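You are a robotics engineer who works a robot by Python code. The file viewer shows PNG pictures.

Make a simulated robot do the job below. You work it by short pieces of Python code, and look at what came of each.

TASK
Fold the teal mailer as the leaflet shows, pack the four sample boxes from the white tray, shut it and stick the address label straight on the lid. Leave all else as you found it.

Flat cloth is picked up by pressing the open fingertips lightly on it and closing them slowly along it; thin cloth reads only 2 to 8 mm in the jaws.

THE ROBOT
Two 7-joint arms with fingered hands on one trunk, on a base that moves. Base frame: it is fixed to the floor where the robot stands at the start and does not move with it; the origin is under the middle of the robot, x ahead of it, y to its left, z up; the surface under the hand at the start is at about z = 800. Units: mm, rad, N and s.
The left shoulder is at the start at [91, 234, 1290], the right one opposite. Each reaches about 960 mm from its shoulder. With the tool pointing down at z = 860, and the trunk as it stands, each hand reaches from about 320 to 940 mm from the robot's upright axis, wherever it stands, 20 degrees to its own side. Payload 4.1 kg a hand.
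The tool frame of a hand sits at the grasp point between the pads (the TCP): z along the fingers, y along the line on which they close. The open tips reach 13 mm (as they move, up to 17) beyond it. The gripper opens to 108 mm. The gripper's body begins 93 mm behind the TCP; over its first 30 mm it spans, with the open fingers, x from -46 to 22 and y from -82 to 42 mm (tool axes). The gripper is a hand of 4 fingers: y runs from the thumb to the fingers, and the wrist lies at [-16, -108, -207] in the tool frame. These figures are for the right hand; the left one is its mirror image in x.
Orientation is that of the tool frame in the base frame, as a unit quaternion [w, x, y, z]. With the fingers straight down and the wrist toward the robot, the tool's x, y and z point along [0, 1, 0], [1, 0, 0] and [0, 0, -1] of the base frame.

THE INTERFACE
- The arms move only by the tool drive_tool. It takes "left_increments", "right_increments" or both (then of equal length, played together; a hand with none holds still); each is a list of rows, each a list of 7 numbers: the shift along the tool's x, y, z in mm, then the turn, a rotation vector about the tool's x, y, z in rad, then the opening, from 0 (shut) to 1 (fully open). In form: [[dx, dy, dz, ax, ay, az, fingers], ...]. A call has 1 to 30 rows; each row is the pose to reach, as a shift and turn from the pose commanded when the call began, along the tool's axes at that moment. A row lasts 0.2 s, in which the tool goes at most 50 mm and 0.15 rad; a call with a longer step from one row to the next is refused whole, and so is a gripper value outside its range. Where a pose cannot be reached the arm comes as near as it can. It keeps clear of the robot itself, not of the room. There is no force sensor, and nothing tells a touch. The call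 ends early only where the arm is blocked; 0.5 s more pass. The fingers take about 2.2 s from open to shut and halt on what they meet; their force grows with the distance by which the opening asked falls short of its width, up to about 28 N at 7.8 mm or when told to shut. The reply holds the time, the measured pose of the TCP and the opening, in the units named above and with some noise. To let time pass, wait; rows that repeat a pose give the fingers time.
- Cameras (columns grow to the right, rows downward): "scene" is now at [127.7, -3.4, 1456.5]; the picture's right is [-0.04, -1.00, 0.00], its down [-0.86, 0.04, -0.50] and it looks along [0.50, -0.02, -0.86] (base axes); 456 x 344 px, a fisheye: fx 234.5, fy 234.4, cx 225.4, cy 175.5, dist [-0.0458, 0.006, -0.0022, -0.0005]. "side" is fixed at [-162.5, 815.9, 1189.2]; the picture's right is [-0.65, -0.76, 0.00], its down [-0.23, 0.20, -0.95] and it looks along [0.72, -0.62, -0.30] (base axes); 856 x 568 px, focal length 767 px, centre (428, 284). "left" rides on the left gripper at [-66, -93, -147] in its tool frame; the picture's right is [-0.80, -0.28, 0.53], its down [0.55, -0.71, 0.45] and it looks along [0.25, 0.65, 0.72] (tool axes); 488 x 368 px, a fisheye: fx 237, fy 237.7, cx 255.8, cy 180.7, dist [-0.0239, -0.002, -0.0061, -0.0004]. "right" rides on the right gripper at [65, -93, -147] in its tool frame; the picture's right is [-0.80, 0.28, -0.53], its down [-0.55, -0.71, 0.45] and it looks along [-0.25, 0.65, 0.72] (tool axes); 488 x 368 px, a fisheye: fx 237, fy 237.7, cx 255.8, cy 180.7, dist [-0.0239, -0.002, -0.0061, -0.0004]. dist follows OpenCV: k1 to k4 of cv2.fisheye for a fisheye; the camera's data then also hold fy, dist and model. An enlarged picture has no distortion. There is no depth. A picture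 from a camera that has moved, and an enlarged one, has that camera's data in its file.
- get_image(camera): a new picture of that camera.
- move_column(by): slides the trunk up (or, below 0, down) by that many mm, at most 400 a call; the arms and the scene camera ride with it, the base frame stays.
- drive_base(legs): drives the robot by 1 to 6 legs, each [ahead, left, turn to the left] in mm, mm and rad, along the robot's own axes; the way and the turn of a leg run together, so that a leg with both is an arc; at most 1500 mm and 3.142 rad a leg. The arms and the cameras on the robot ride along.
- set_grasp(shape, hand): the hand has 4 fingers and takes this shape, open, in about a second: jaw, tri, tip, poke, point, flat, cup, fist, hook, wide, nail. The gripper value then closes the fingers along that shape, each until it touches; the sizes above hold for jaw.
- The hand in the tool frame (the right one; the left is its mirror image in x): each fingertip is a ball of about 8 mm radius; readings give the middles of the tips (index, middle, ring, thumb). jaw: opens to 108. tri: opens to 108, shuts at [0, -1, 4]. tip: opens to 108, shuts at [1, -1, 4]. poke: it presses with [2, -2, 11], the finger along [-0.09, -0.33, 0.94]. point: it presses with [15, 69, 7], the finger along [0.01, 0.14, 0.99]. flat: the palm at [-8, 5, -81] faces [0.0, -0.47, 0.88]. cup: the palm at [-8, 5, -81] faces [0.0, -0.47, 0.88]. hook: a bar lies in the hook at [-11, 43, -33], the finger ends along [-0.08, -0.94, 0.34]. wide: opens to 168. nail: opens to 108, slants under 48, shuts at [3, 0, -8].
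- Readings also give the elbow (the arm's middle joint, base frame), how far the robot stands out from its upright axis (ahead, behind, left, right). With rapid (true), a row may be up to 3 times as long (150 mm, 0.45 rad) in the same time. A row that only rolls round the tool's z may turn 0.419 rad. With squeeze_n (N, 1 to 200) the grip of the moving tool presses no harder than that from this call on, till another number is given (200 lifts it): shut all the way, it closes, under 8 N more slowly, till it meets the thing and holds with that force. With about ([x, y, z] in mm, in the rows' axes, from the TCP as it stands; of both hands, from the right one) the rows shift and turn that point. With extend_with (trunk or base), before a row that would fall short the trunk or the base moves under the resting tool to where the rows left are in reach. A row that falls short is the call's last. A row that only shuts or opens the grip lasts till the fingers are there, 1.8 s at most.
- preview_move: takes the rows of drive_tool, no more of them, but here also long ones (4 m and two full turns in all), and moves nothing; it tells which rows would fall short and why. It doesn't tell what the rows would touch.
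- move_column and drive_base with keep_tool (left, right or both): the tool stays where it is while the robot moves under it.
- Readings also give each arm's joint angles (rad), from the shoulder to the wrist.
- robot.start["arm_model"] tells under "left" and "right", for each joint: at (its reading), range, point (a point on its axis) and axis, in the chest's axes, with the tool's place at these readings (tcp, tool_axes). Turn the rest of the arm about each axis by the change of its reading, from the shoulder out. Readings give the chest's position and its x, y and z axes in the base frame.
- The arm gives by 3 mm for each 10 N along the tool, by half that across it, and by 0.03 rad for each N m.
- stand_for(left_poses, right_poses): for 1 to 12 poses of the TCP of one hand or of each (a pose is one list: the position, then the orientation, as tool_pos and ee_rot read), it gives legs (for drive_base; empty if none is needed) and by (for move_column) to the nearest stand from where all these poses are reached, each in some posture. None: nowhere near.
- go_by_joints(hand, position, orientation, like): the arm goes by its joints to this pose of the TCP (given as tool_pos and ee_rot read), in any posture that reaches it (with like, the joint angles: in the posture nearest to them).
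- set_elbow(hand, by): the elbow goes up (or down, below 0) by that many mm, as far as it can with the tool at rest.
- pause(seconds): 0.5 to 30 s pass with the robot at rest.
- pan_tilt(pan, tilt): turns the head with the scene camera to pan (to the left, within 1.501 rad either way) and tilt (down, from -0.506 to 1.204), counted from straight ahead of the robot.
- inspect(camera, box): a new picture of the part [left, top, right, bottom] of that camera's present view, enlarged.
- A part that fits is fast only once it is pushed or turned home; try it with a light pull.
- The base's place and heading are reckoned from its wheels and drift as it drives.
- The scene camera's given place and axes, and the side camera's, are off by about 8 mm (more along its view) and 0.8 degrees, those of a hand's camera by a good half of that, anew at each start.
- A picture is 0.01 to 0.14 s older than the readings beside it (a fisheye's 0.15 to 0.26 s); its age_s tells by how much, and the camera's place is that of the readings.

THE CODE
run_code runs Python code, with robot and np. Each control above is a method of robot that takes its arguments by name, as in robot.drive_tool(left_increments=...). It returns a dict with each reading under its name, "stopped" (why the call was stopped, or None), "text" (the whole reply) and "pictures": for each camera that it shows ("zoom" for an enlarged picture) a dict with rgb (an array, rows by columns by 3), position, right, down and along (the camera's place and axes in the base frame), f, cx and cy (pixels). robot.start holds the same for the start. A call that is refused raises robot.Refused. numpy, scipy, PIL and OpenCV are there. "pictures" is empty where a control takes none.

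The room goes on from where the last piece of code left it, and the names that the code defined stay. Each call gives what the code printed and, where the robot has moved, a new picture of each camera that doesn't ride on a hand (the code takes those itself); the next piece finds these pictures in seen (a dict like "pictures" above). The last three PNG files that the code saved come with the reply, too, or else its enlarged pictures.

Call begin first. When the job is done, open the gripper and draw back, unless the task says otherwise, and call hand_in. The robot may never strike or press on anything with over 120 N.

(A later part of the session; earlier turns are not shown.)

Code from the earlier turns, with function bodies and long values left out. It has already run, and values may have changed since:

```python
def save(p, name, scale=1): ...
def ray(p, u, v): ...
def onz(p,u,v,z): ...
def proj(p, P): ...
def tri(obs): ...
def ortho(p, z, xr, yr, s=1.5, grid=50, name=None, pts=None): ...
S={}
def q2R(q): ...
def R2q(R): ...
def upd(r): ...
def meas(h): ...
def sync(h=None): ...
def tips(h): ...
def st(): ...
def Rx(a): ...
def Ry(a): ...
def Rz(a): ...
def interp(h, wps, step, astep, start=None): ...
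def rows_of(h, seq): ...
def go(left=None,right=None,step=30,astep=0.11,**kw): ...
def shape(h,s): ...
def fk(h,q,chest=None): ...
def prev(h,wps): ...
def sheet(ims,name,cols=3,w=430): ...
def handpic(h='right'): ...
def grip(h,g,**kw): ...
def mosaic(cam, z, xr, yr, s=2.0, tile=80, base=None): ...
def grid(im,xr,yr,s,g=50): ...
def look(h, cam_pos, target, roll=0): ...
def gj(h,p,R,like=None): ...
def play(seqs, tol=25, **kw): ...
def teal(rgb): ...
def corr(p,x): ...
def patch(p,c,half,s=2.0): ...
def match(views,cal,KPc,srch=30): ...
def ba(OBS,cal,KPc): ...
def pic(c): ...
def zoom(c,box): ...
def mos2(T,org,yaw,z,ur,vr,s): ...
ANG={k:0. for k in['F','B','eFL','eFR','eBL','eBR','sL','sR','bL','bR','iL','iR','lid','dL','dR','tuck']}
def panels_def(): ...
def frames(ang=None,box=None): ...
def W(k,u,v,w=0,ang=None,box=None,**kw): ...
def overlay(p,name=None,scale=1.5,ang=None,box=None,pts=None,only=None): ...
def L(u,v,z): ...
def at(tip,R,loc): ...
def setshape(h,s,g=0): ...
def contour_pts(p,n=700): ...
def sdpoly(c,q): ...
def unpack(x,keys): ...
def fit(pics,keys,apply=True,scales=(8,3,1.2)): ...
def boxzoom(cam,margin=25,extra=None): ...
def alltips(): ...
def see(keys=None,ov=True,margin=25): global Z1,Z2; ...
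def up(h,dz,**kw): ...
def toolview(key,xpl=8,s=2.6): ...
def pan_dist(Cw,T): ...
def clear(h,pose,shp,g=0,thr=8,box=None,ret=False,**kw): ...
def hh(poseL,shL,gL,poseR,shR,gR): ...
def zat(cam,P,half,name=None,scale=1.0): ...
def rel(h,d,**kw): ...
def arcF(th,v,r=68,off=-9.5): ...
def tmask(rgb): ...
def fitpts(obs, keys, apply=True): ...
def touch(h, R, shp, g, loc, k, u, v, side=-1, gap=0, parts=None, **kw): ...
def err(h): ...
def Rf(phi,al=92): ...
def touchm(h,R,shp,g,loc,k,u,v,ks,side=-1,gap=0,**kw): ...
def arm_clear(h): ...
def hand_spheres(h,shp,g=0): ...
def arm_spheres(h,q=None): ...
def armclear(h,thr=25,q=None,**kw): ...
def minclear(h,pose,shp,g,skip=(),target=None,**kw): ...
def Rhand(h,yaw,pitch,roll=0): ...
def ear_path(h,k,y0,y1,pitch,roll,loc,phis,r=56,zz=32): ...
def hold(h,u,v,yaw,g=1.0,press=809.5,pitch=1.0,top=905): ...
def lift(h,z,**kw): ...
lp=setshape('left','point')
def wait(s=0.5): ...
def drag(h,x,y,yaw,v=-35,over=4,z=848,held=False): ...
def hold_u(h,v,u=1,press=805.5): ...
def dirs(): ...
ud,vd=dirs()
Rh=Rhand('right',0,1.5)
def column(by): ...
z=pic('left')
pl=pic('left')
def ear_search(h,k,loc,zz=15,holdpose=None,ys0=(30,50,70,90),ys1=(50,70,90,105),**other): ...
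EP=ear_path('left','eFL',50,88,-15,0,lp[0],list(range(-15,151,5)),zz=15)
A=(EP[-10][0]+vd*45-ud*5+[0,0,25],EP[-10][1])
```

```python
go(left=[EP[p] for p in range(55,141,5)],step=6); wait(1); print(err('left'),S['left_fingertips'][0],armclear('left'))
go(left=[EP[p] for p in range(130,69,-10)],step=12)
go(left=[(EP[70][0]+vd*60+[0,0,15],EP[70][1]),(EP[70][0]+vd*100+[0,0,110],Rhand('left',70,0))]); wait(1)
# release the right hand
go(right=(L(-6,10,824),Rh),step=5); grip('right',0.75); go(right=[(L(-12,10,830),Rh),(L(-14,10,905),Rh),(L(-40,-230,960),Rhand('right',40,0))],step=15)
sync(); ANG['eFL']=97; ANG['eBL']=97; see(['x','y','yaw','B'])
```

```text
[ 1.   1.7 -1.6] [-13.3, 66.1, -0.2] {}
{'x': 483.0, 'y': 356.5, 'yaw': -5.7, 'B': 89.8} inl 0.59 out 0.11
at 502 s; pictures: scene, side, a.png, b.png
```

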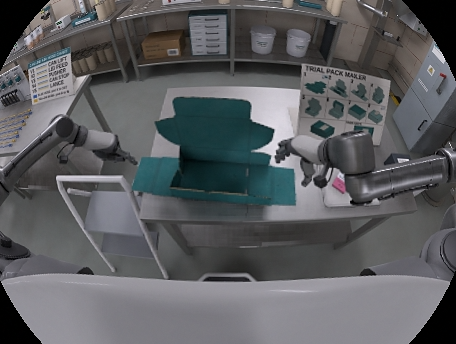

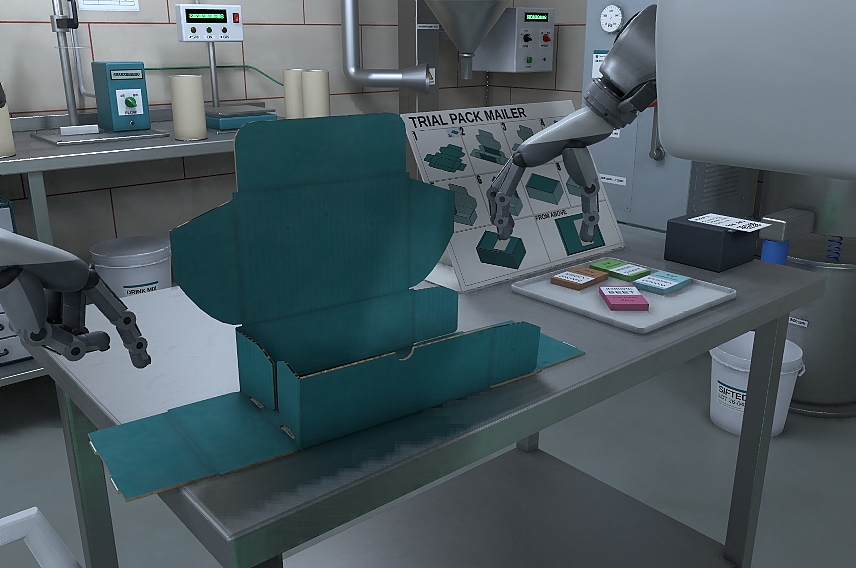

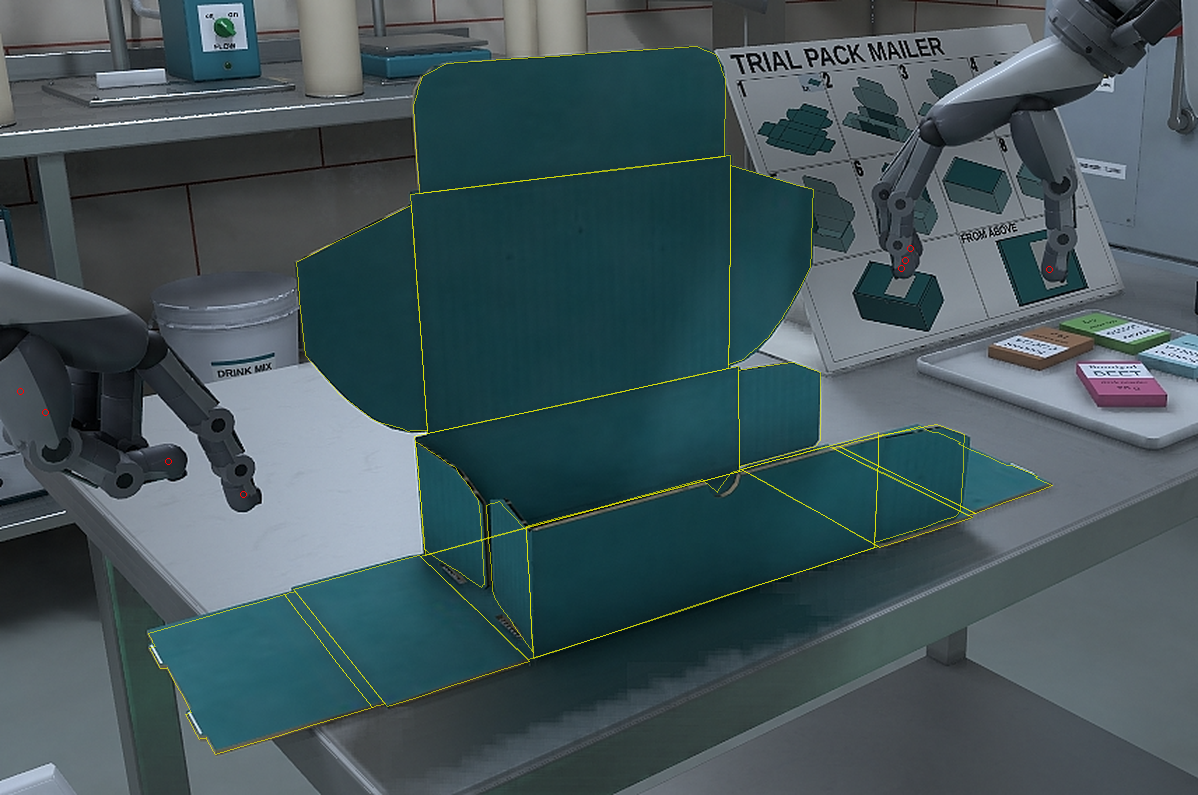

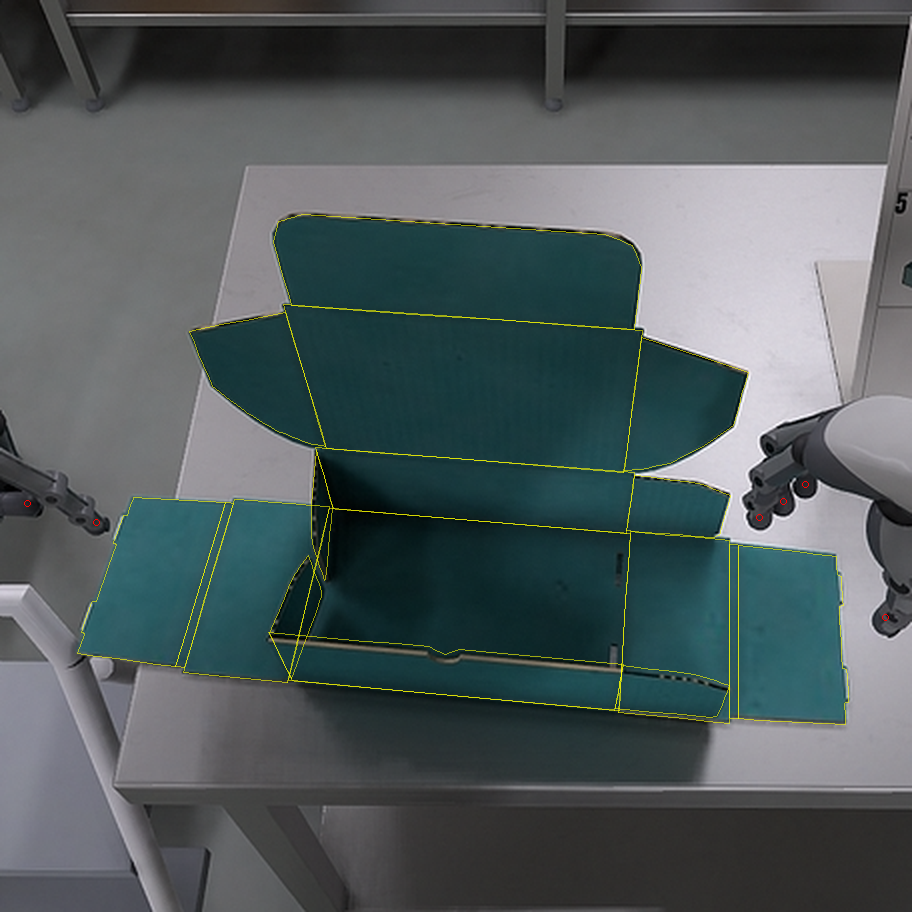

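```python
ANG['F']=86.5
shape('left','jaw'); rp=setshape('right','point'); print(rp)
go(left=[(L(-20,250,930),Rhand('left',30,0)),(L(-14,-10,915),Rhand('left',0,1.5),0.75)])
hold_u('left',-10,u=0,press=805)
see(['x','y','yaw','B'],ov=False)
EP=ear_path('right','eBR',80,50,-5,25,rp[0],list(range(-15,151,5)),zz=15)
ud,vd=dirs(); A=(EP[-10][0]-vd*45+[0,0,25],EP[-10][1])
for P,ph in[((A[0]+[0,0,80],A[1]),0),(A,0)]+[(EP[p],max(p,0)) for p in(-10,45,90,140)]:
    print(minclear('right',P,'point',0,('itip','i2'),('eBR','base','sR','table'),eBR=ph),clear('right',P,'point',0,thr=150).get('leaflet'),(P[0]+P[1]@[-16,-108,-207]).round(0))
prev('right',[(A[0]+[0,0,80],A[1]),A]+[EP[p] for p in(-10,45,90,135)])
```

```text
[[ 15.6  66.4   0. ]
 [-11.7  -8.1 -61. ]
 [-26.4 -10.  -67.6]
 [ 10.8  33.5 -28.6]]
hold err [-1.1  1.8  8.1] [811.1 810.9 813.7 810.5] {}
{'x': 485.9, 'y': 356.5, 'yaw': -5.6, 'B': 89.7} inl 0.47 out 0.15
(40.0, 'dR', 'itip') {'t1': 148, 'rtip': 119, 'mtip': 133, 'r0': 112, 'm2': 132, 'r1': 112, 't2': 148, 'm1': 130, 'm0': 130, 'r2': 116, 'palm': 109, 'flange': 122, 'wrist': 115, 't0': 150} [ 621.  -82. 1079.]
(34.2, 'eBR', 'i1') {'i1': 123, 't1': 108, 'rtip': 79, 'i2': 130, 'itip': 131, 'mtip': 93, 'r0': 74, 'm2': 92, 'ttip': 115, 'r1': 73, 't2': 109, 'm1': 91, 'm0': 93, 'r2': 76, 'palm': 70, 'flange': 82, 'i0': 114, 'wrist': 74, 't0': 110} [621. -82. 999.]
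(18.4, 'table', 'r1') {'i1': 141, 't1': 101, 'rtip': 74, 'cam': 142, 'mtip': 90, 'r0': 86, 'm2': 90, 'ttip': 128, 'r1': 76, 't2': 114, 'm1': 94, 'm0': 105, 'r2': 74, 'palm': 64, 'flange': 66, 'i0': 122, 'wrist': 58, 't0': 99} [625. -37. 974.]
(11.6, 'eBR', 'i1') {'rtip': 130, 'mtip': 146, 'r0': 130, 'm2': 146, 'r1': 129, 'm1': 147, 'r2': 129, 'palm': 123, 'flange': 135, 'wrist': 135} [536. -32. 974.]
(9.6, 'eBR', 'i1') None [478.   6. 974.]
(3.1, 'eBR', 'i1') None [457.  57. 974.]
every row is in reach
right fingertips at the last pose, as now bent (base frame): [[509.0, 268.0, 815.0], [488.0, 178.0, 853.0], [498.0, 164.0, 852.0], [495.0, 233.0, 837.0]]
at 519 s; pictures: scene, side, a.png, b.png
```

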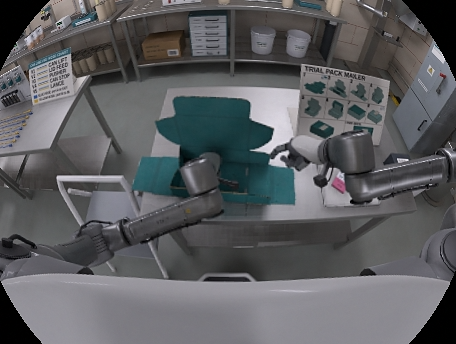

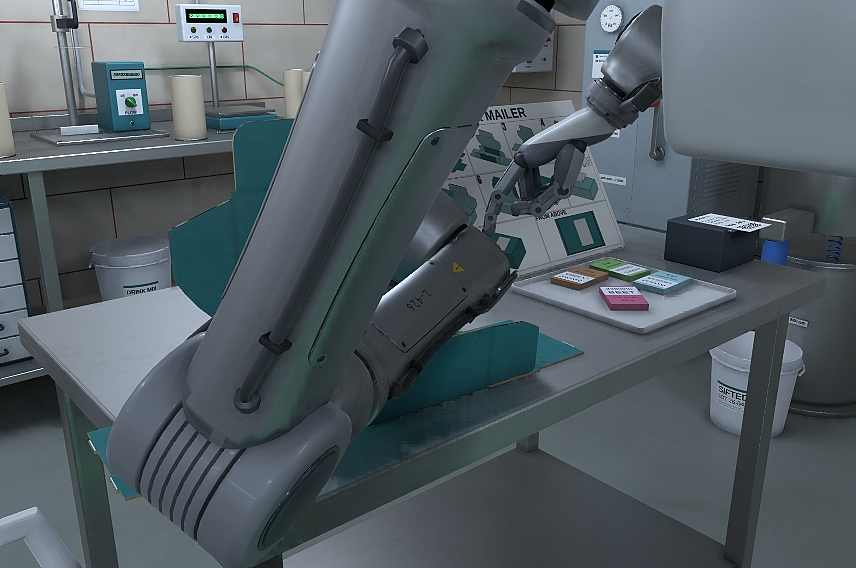

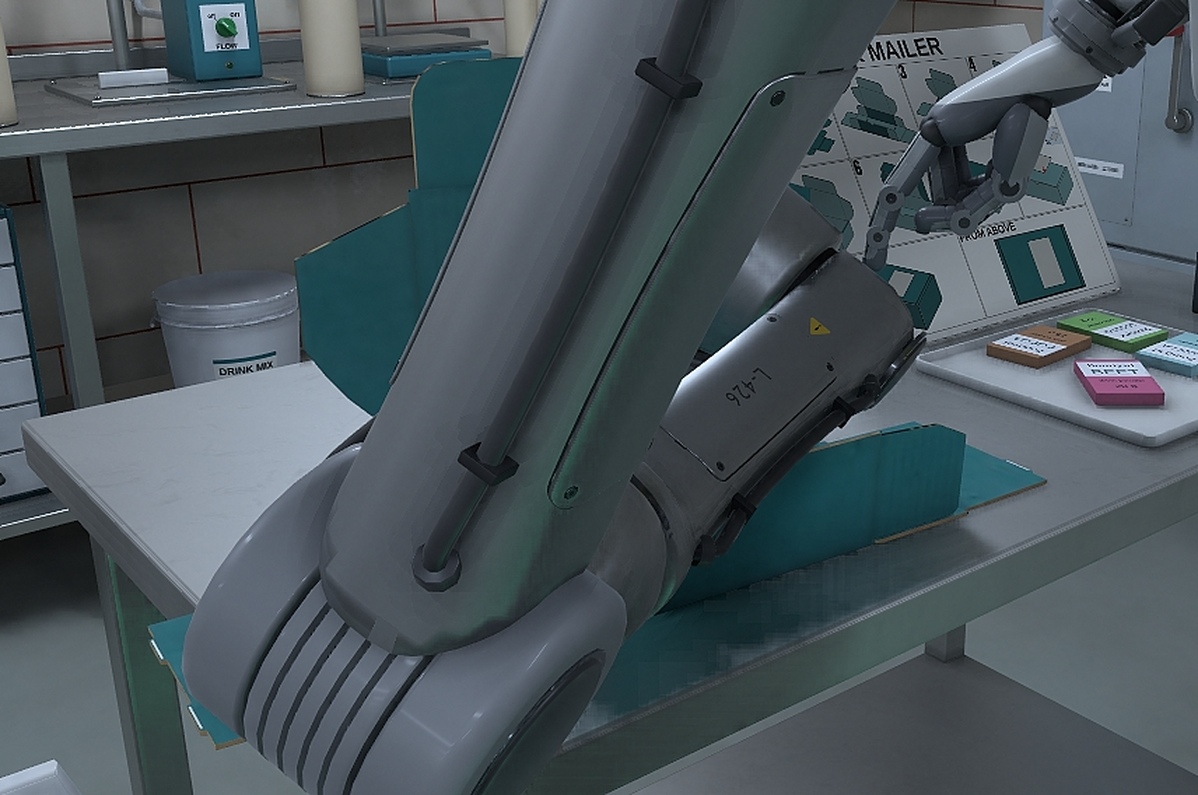

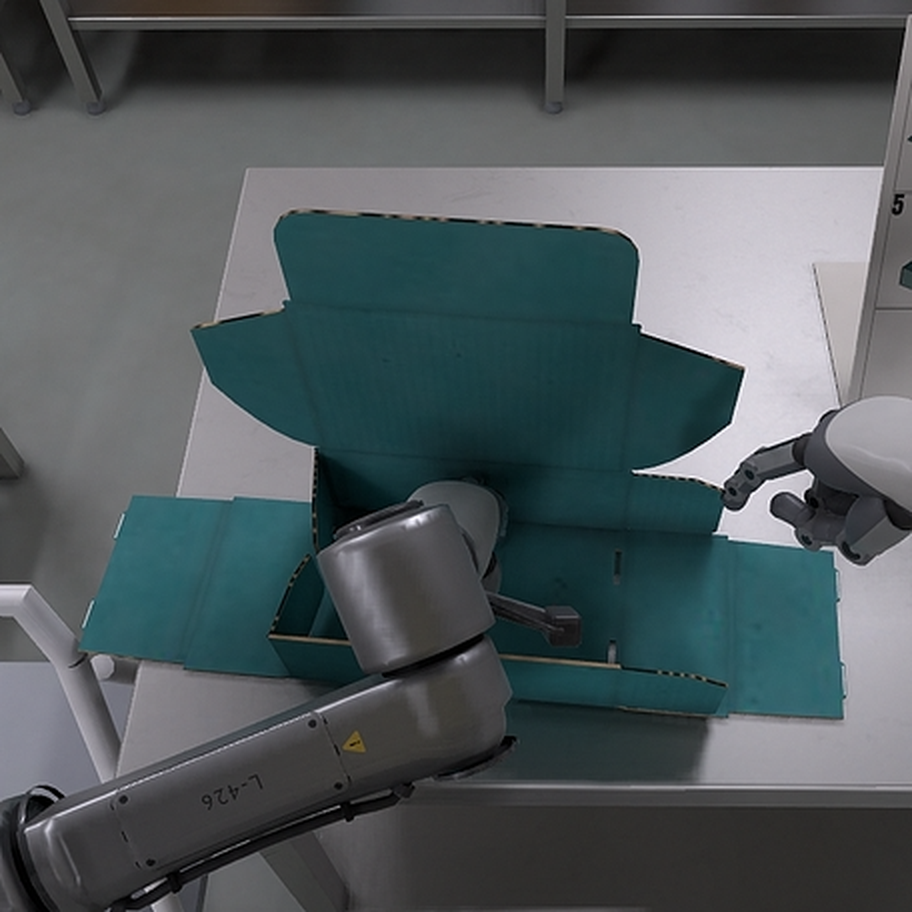

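```python
go(right=[(A[0]+[-60,0,90],A[1])]); c=armclear('right',thr=250); print(c)
assert c.get('leaflet',(200,))[0]>135
go(right=A,step=15); c=armclear('right',thr=100); print(c); assert c.get('leaflet',(200,))[0]>40
go(right=EP[-10],step=10); print(armclear('right',thr=100))
go(right=[EP[p] for p in range(-5,61,5)],step=6); st(); print(S['right_fingertips'][0])
ANG['eBR']=58; z=boxzoom('scene'); overlay(z,'a.png',2);
```

```text
{'dR': (212, 0), 'table': (219, 3), 'leaflet': (174, 0)}
{'leaflet': (76, 0)}
{'table': (95, 3), 'leaflet': (62, 0)}
left jaw p [485.7 345.4 813.9] err [ 3.7 -1.2  8.9] rot err [ 0.001 -0.047 -0.003] gap 99.7 q [ 0.35  0.38 -1.06  1.89 -0.12 -1.39  1.13] elb [190. 660. 972.]
right point p [485.7 135.8 803. ] err [ 1.6  0.2 -0.7] rot err [ 0.005 -0.005  0.004] gap 103.8 q [ 1.08  0.94 -2.02  1.49  0.13  0.46  1.35] elb [ 338. -172. 1219.]
t 532.3 stopped None
[15.6, 66.4, 0.0]
at 533 s; pictures: scene, side, a.png
```

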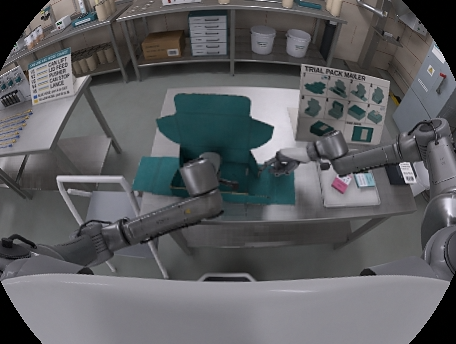

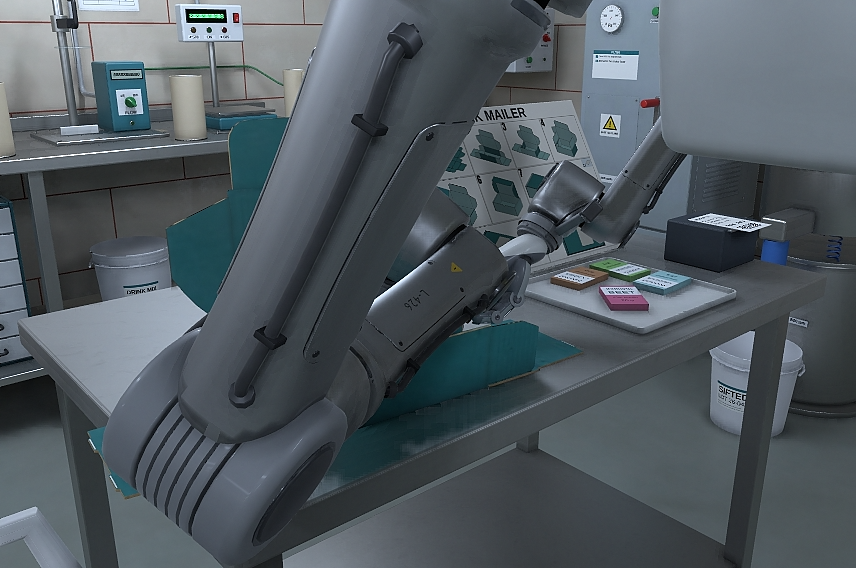

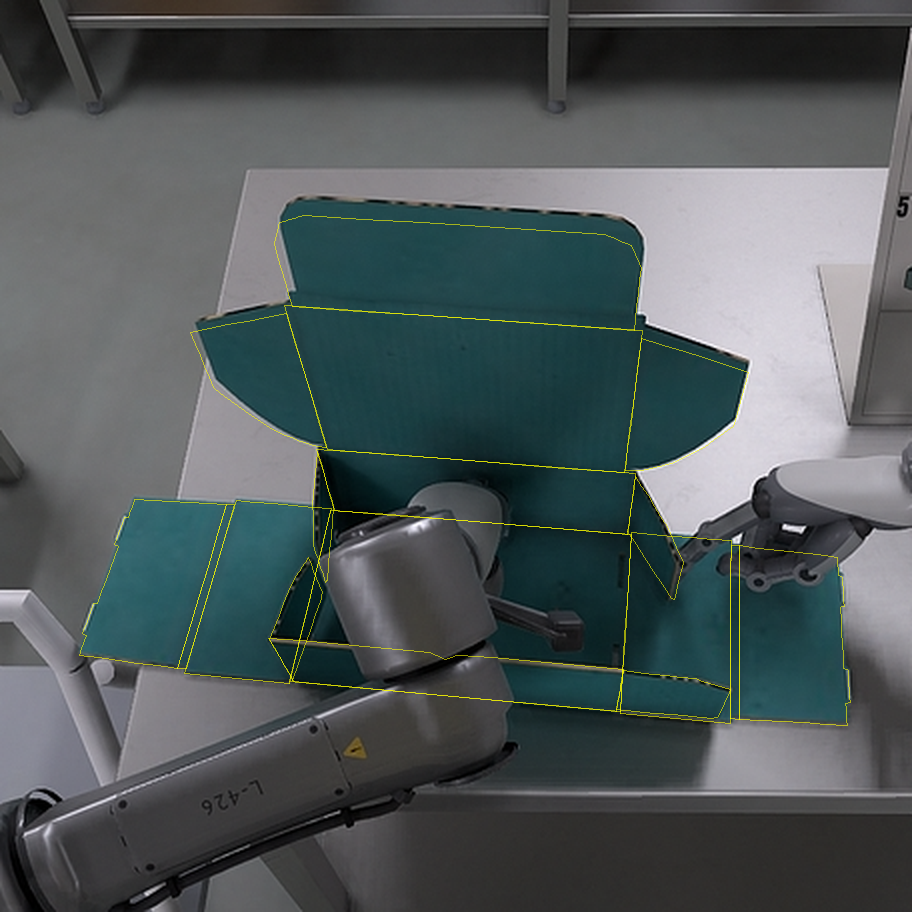

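```python
go(right=[EP[p] for p in range(65,141,5)],step=6); wait(1); print(err('right'),armclear('right'))
go(right=[EP[p] for p in range(130,64,-10)],step=12)
go(right=[(EP[70][0]-vd*50+[0,0,15],EP[70][1]),(EP[70][0]-vd*70+[-30,0,110],Rhand('right',60,-10))])
ANG['eBR']=97
EP=ear_path('right','eFR',55,88,-15,0,rp[0],list(range(-15,151,5)),zz=15)
A=(EP[-10][0]-vd*45-ud*5+[0,0,25],EP[-10][1])
for P,ph in[(A,0)]+[(EP[p],max(p,0)) for p in(-10,45,90,140)]:
    print(minclear('right',P,'point',0,('itip','i2'),('eFR','base','sR','table'),eFR=ph),hh(meas('left'),'jaw',1,P,'point',0))
prev('right',[(A[0]+[0,0,70],A[1]),A]+[EP[p] for p in(-10,45,90,135)])
z=boxzoom('scene'); overlay(z,'a.png',2);
```

```text
[ 1.  -0.5 -0.9] {}
(33.1, 'eFR', 'i1') (150, 'cam', 'i1')
(11.5, 'eFR', 'i1') (128, 'cam', 'i0')
(6.5, 'eFR', 'i1') (129, 'cam', 'i0')
(8.9, 'eFR', 'i1') (107, 't1', 'itip')
(7.8, 'eFR', 'i1') (61, 't1', 'itip')
every row is in reach
right fingertips at the last pose, as now bent (base frame): [[448.0, 276.0, 818.0], [462.0, 184.0, 857.0], [477.0, 178.0, 863.0], [447.0, 235.0, 837.0]]
at 544 s; pictures: scene, side, a.png
```

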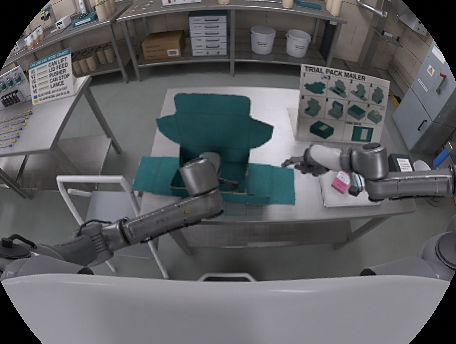

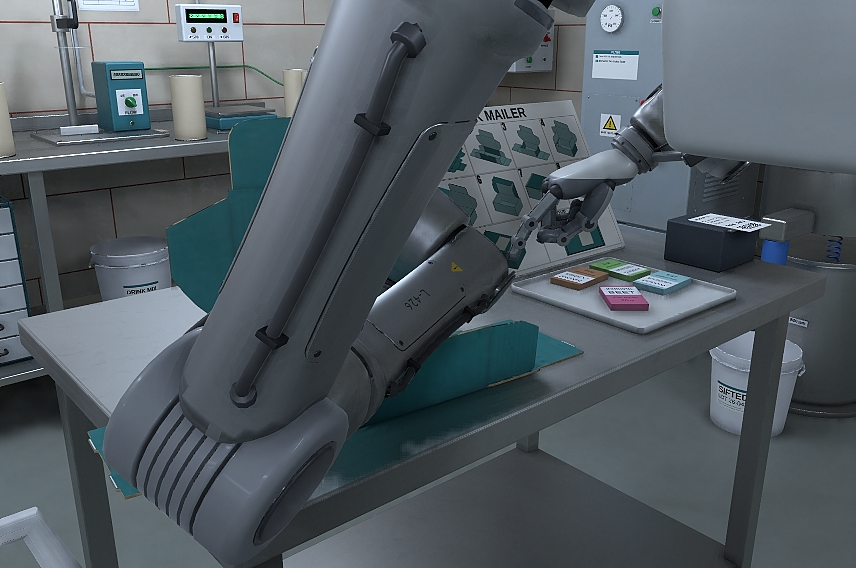

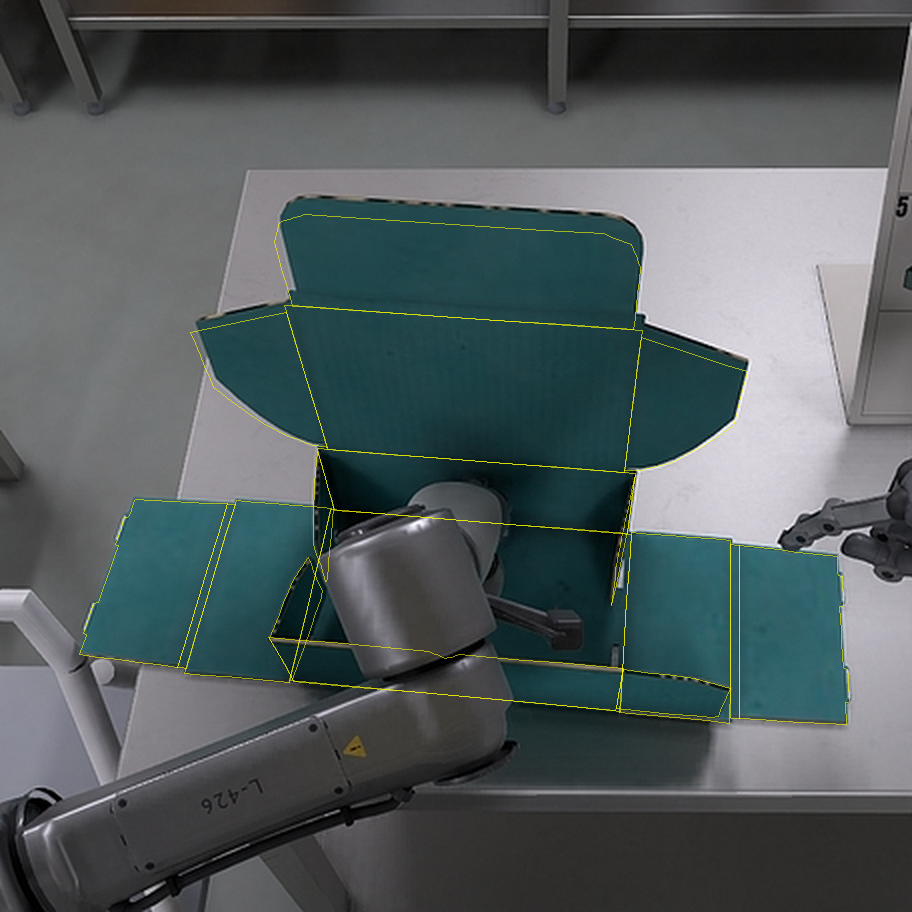

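```python
go(right=[(A[0]+[0,0,70],A[1])]); go(right=A,step=15); go(right=EP[-10],step=10); print(armclear('right',thr=60))
go(right=[EP[p] for p in range(-5,141,5)],step=6); wait(1); print(err('right'),armclear('right'),S['right_fingertips'][0])
go(right=[EP[p] for p in range(130,69,-10)],step=12)
go(right=[(EP[70][0]-vd*50+[0,0,15],EP[70][1]),(EP[70][0]-vd*70+[0,0,110],Rhand('right',60,-5))])
Rh=Rhand('left',0,1.5)
go(left=(L(-7,-10,824),Rh),step=5); grip('left',0.75); go(left=[(L(-12,-10,830),Rh),(L(-14,-10,905),Rh),(L(-30,300,960),Rhand('left',30,0))],step=15)
sync(); ANG['eFR']=97; see(['x','y','yaw','B'])
```

```text
{}
[ 1.9 -1.2 -1. ] {} [14.3, 66.8, 0.5]
{'x': 482.7, 'y': 356.6, 'yaw': -5.9, 'B': 90.1} inl 0.57 out 0.09
at 572 s; pictures: scene, side, a.png, b.png
```

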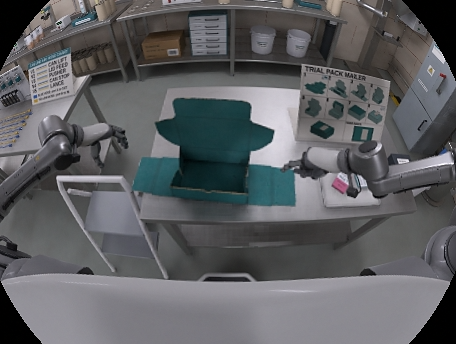

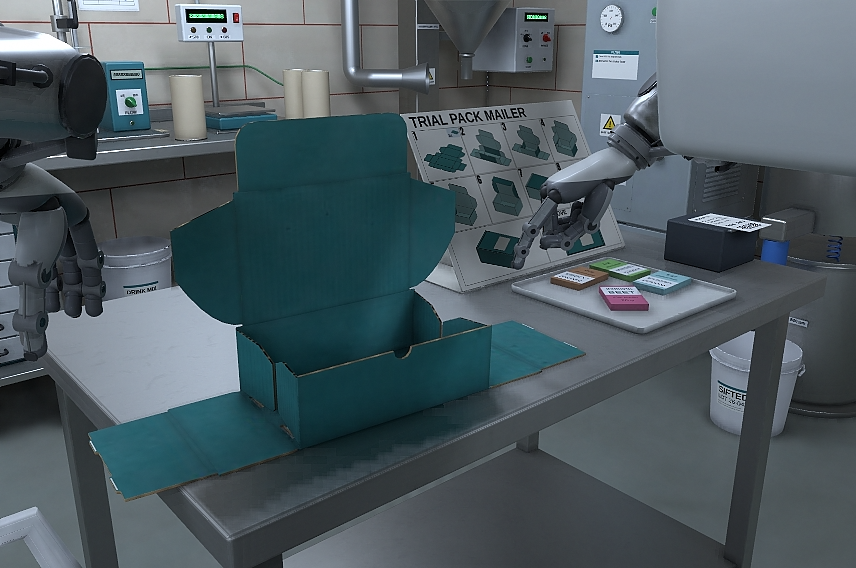

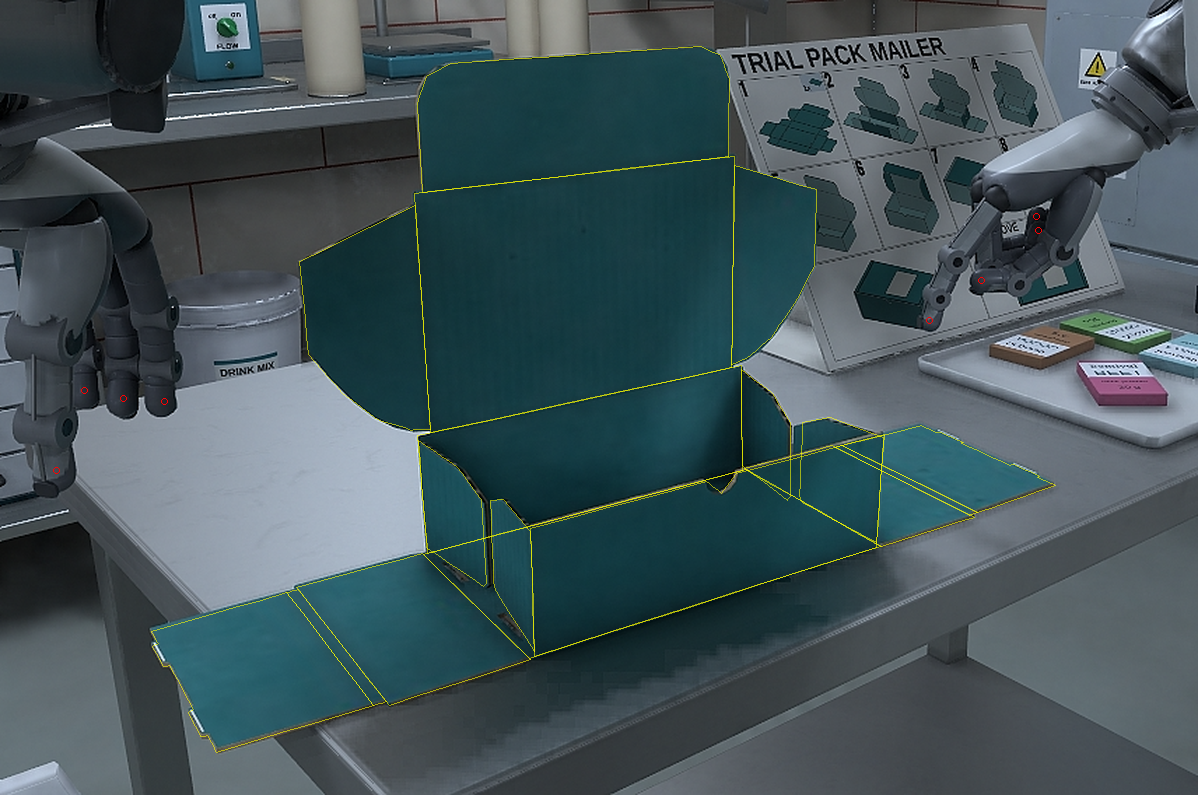

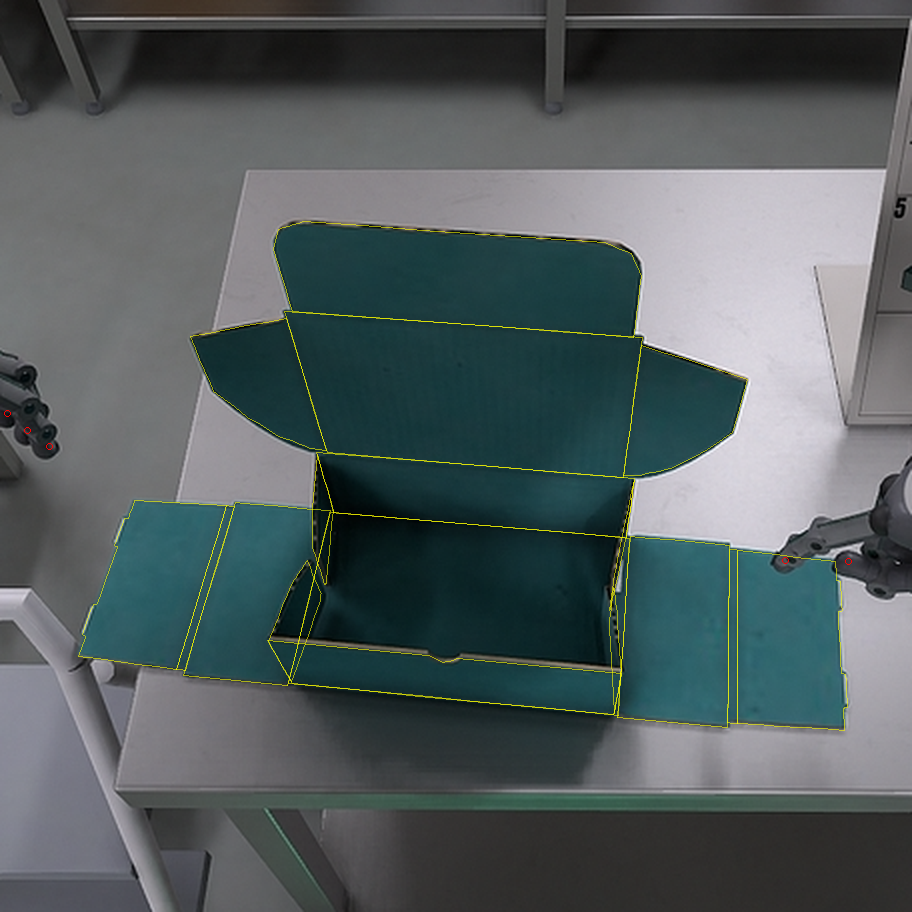

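```python
ANG['eFR']=101
shape('right','jaw'); nl=setshape('left','nail',0.5); print(nl)
go(right=[(L(-30,-200,930),Rhand('right',30,0)),(L(-14,-40,915),Rhand('right',0,1.5),0.75)])
hold_u('right',-40,u=2,press=807)
see(['x','y','yaw','B'],ov=False)
Rw=Rhand('left',85,-28)
def wing_pt(s,th,r,u=0,off=-9.5):
    k='i'+('L' if s>0 else 'R'); return W(k,u,s*(121+r),off,**{'s'+k[1]:th})
WP={th:at(wing_pt(1,th,148,-12),Rw,nl[3]) for th in range(-5,96,5)}
ud,vd=dirs(); A=(WP[0][0]+vd*32+[0,0,-3],Rw)
for P,th in[(A,0)]+[(WP[t],t) for t in(0,20,45,70,90)]: print(th,clear('left',P,'nail',0.5,thr=12,sL=th))
prev('left',[(A[0]+[0,0,90],Rw),A]+[WP[t] for t in(0,45,90)])
```

```text
[[  0.   33.7  -4.6]
 [ 10.   -4.3 -50.2]
 [ 26.7  -8.4 -59.9]
 [  2.8 -34.7  -6. ]]
hold err [0.8 1.9 6.7] [810.5 811.6 815.4 810.2] {}
{'x': 487.2, 'y': 355.0, 'yaw': -4.8, 'B': 90.1} inl 0.5 out 0.09
0 {'iL': {'itip': 10}, 'stool': {'t1': 8, 't2': 6}}
0 {'iL': {'t1': 3, 'ttip': -1, 't2': -3}}
20 {'iL': {'t1': 7, 'ttip': 0, 't2': 1}}
45 {'iL': {'ttip': 0, 't2': 3}}
70 {'iL': {'ttip': 0, 't2': 6}}
90 {'iL': {'ttip': 1, 't2': 7}}
every row is in reach
left fingertips at the last pose, as now bent (base frame): [[482.0, 425.0, 981.0], [492.0, 480.0, 1004.0], [509.0, 488.0, 1010.0], [484.0, 486.0, 950.0]]
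at 584 s; pictures: scene, side, a.png, b.png
```

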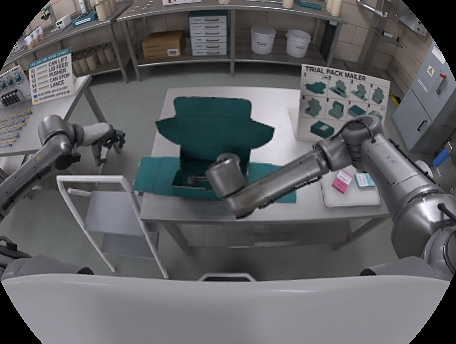

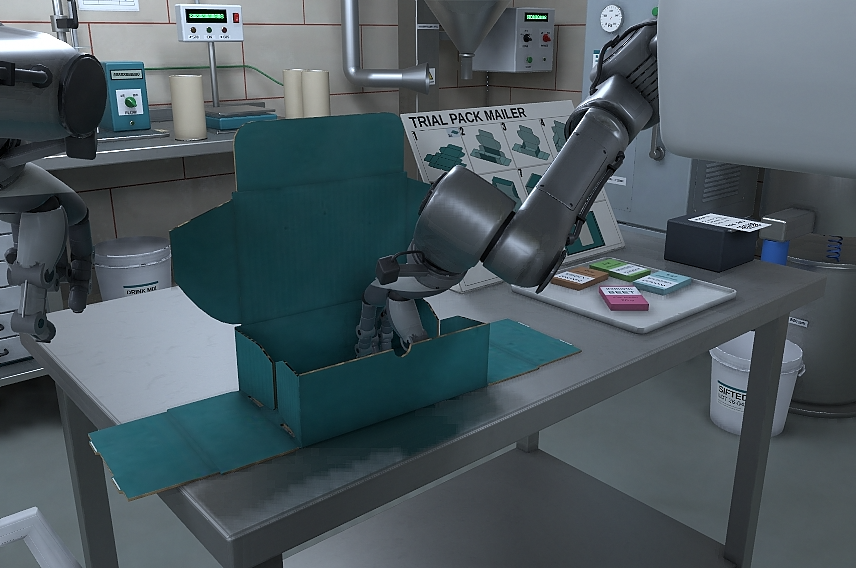

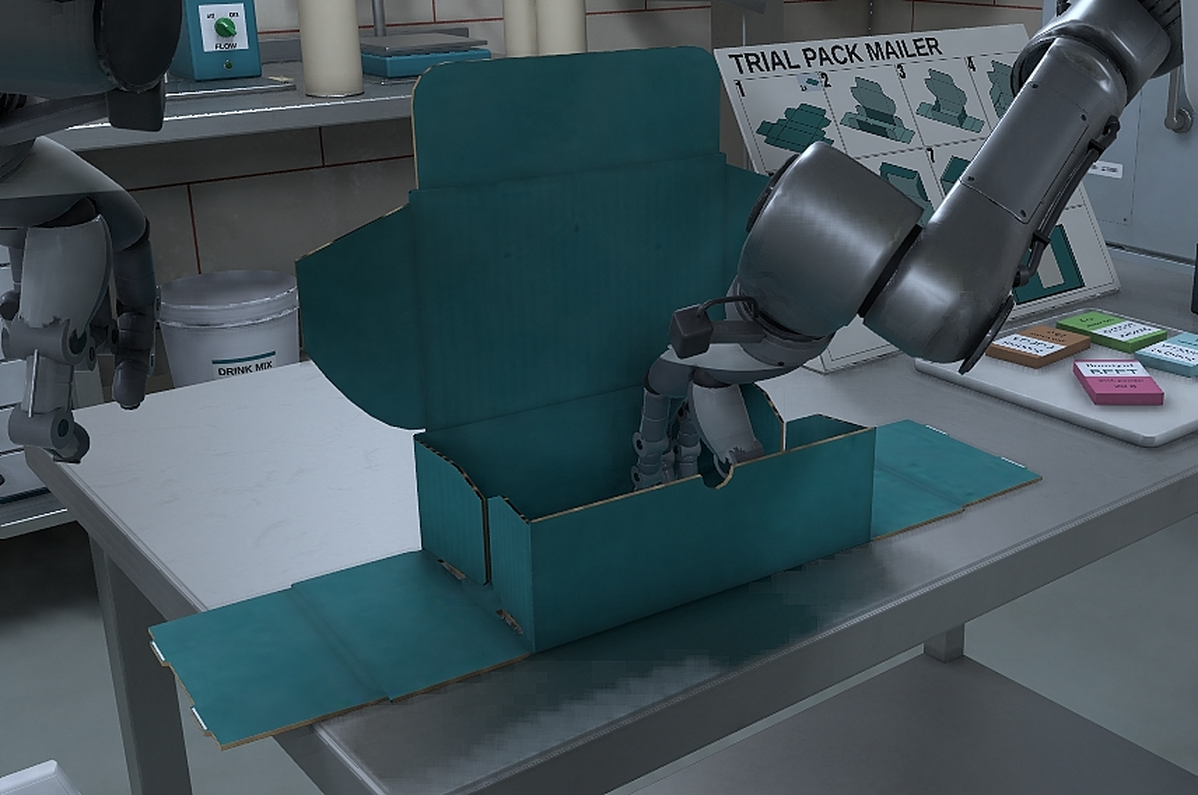

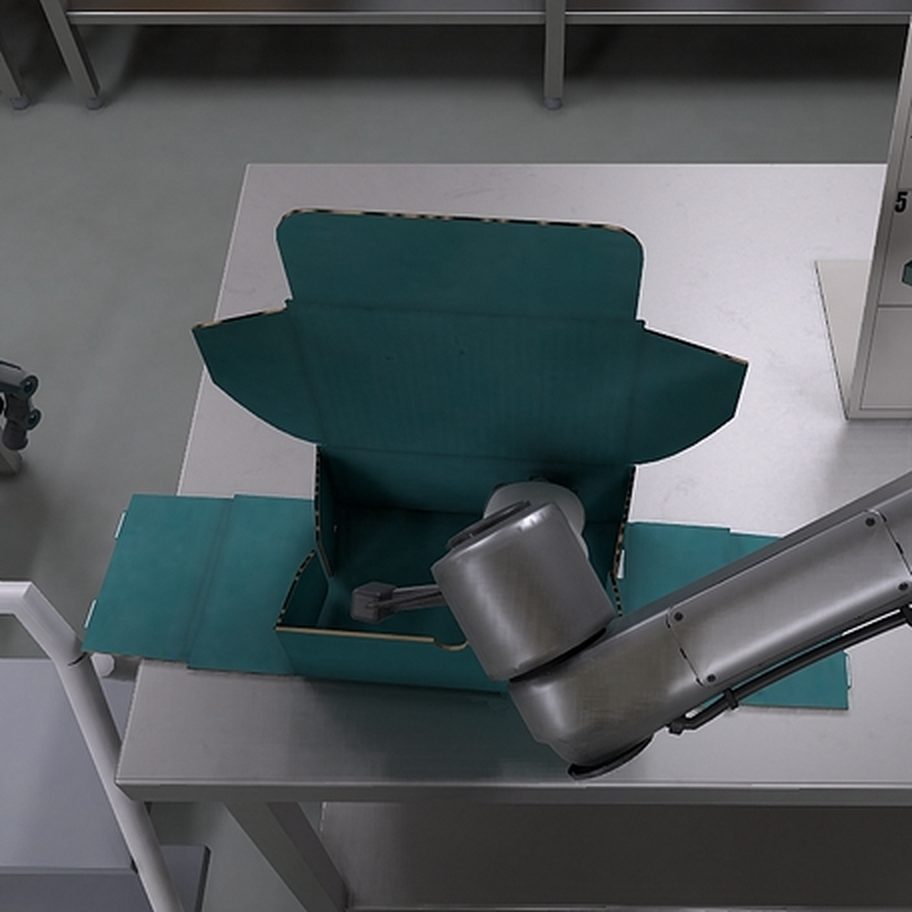

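```python
A=(WP[0][0]+vd*25+[0,0,-4],Rw); print(clear('left',A,'nail',0.5,thr=20))
go(left=(A[0]+[0,0,90],Rw)); print(armclear('left',thr=150))
go(left=(A[0]+[0,0,25],Rw),step=20); go(left=A,step=6); print(armclear('left',thr=80))
go(left=(WP[0][0]+[0,0,-4],Rw),step=6)
go(left=[WP[t] for t in range(0,61,5)],step=8); st(); print(S['left_fingertips'][3])
ANG['sL']=58; see()
```

```text
{'iL': {'i2': 13, 'itip': 9, 'm2': 19, 'ttip': 8, 't2': 13}, 'table': {'i2': 15, 'itip': 11}, 'stool': {'t1': 13, 't2': 12}}
{}
{'stool': (68, 0)}
left nail p [487.8 524.7 934.9] err [-1.8 -0.3 -0.3] rot err [-0.007 -0.    -0.005] gap 54.1 q [ 0.38  0.98 -0.47  1.81  2.08 -1.1  -1.23] elb [ 190.  846. 1115.]
right jaw p [480.5 317.3 814.7] err [-0.   0.7  7.7] rot err [-0.006 -0.04  -0.007] gap 104.0 q [ 1.06  0.43 -1.84  1.89  0.29 -1.49  2.15] elb [ 391.   -7. 1140.]
t 596.5 stopped None
[2.9, -34.7, -5.9]
at 596 s; pictures: scene, side, a.png, b.png
```

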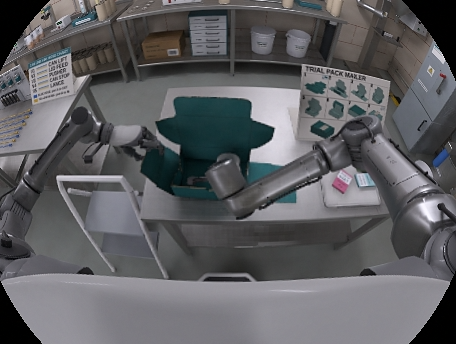

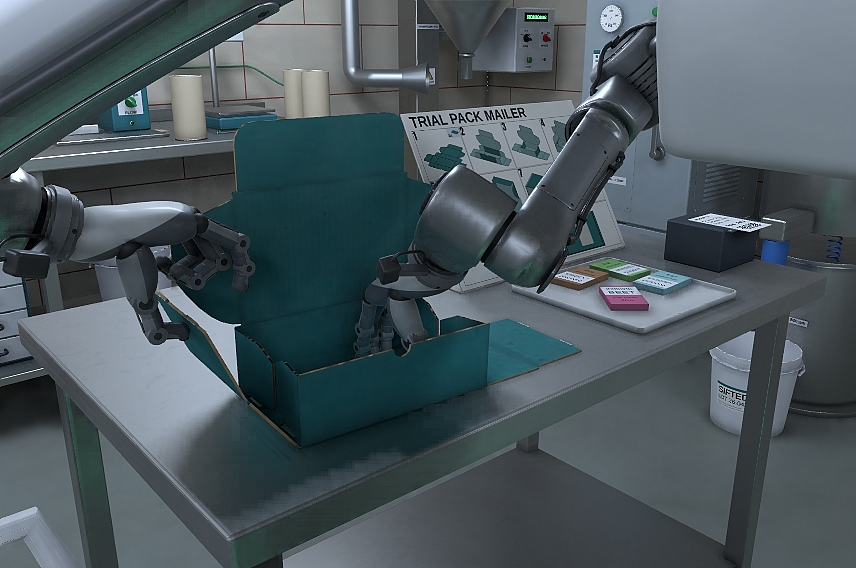

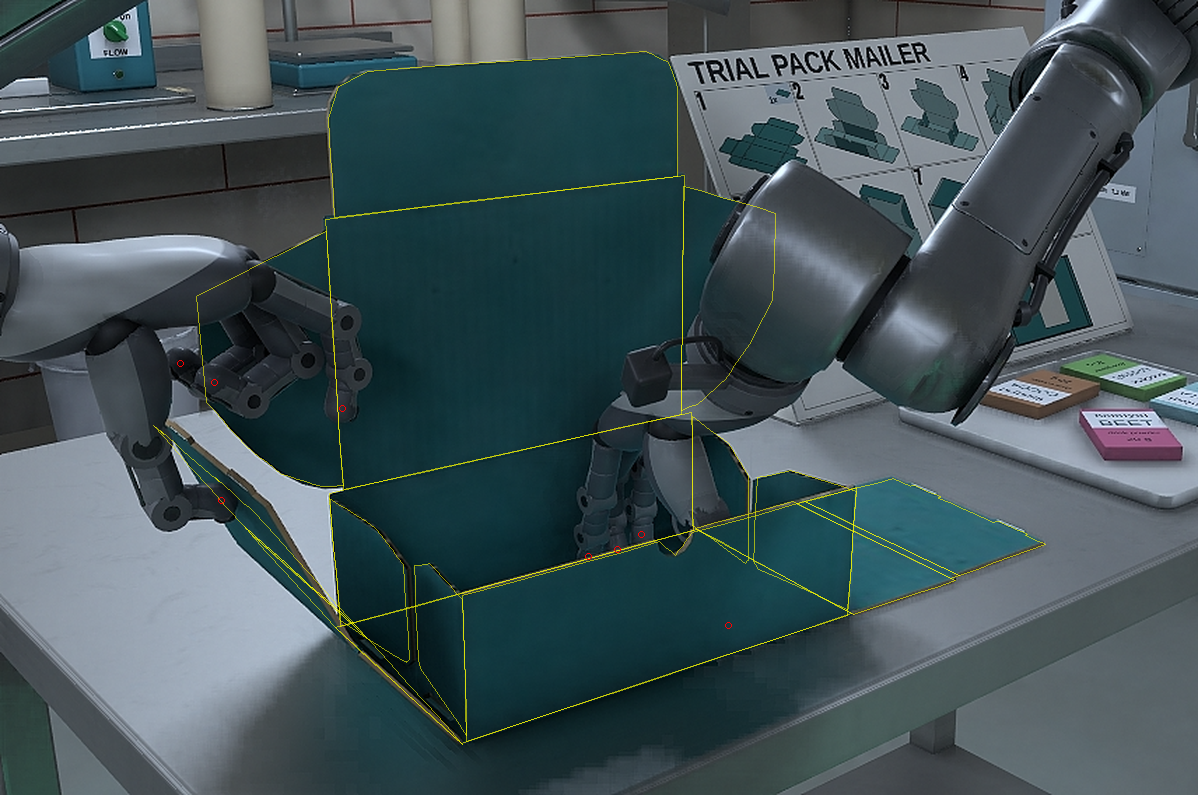

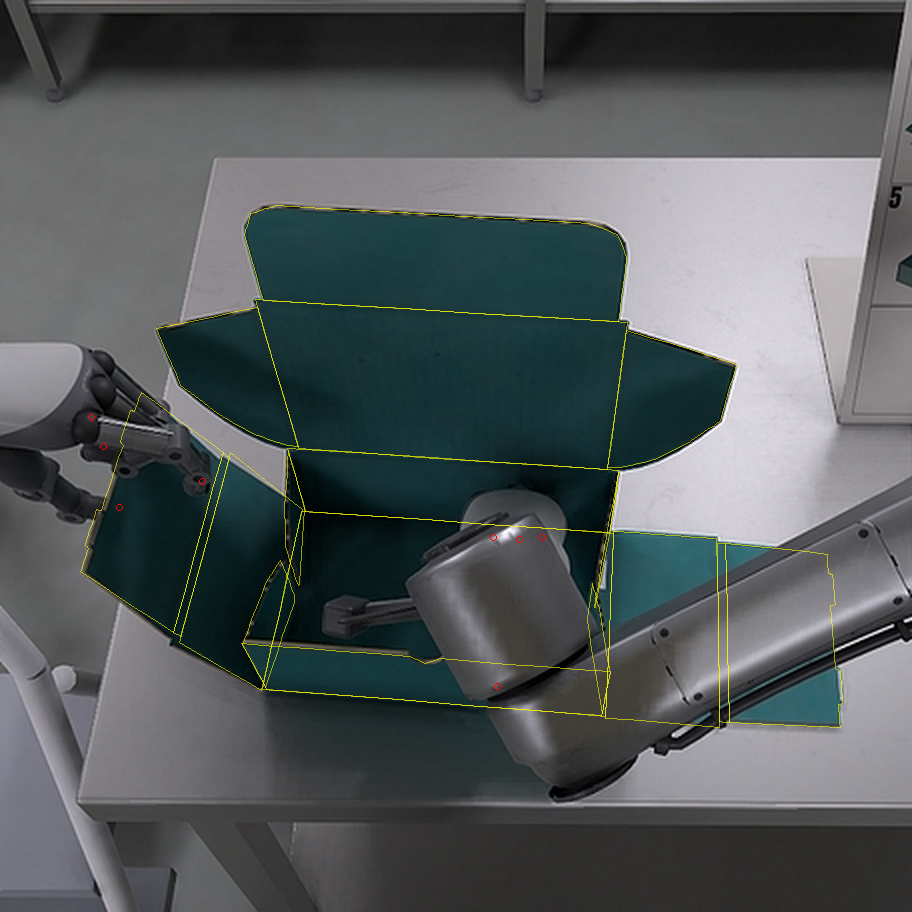

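```python
go(left=[WP[t] for t in range(65,91,5)],step=6); print(err('left'),S['left_fingertips'][3])
def roll_pt(s,psi,rho,u=0,off=-9.5,th=90):
    n='L' if s>0 else 'R'; return W('i'+n,u,s*(206+rho),off,**{'s'+n:th,'b'+n:psi/2,'i'+n:psi/2})
RP={p:at(roll_pt(1,p,62,-12),Rw,nl[3]) for p in range(0,101,5)}
for p in(20,45,60,75): print(p,hh(RP[p],'nail',.5,meas('right'),'jaw',1),clear('left',RP[p],'nail',.5,sL=90,bL=p/2,iL=p/2,thr=5))
go(left=[RP[p] for p in range(5,31,5)],step=6); print(err('left'),S['left_fingertips'][3])
ANG.update(sL=90,bL=15,iL=15); see()
```

```text
[-0.3 -0.1  1.6] [2.0, -33.7, -6.6]
20 (64, 'itip', 'cam') {'iL': {'ttip': 1}}
45 (42, 'itip', 'palm') {'iL': {'ttip': 1}}
60 (25, 'itip', 'palm') {'iL': {'ttip': 1, 't2': 4}}
75 (12, 'itip', 'palm') {'iL': {'ttip': 1, 't2': 3}}
[-0.8  0.7  2.7] [2.7, -36.0, -5.7]
at 602 s; pictures: scene, side, a.png, b.png
```

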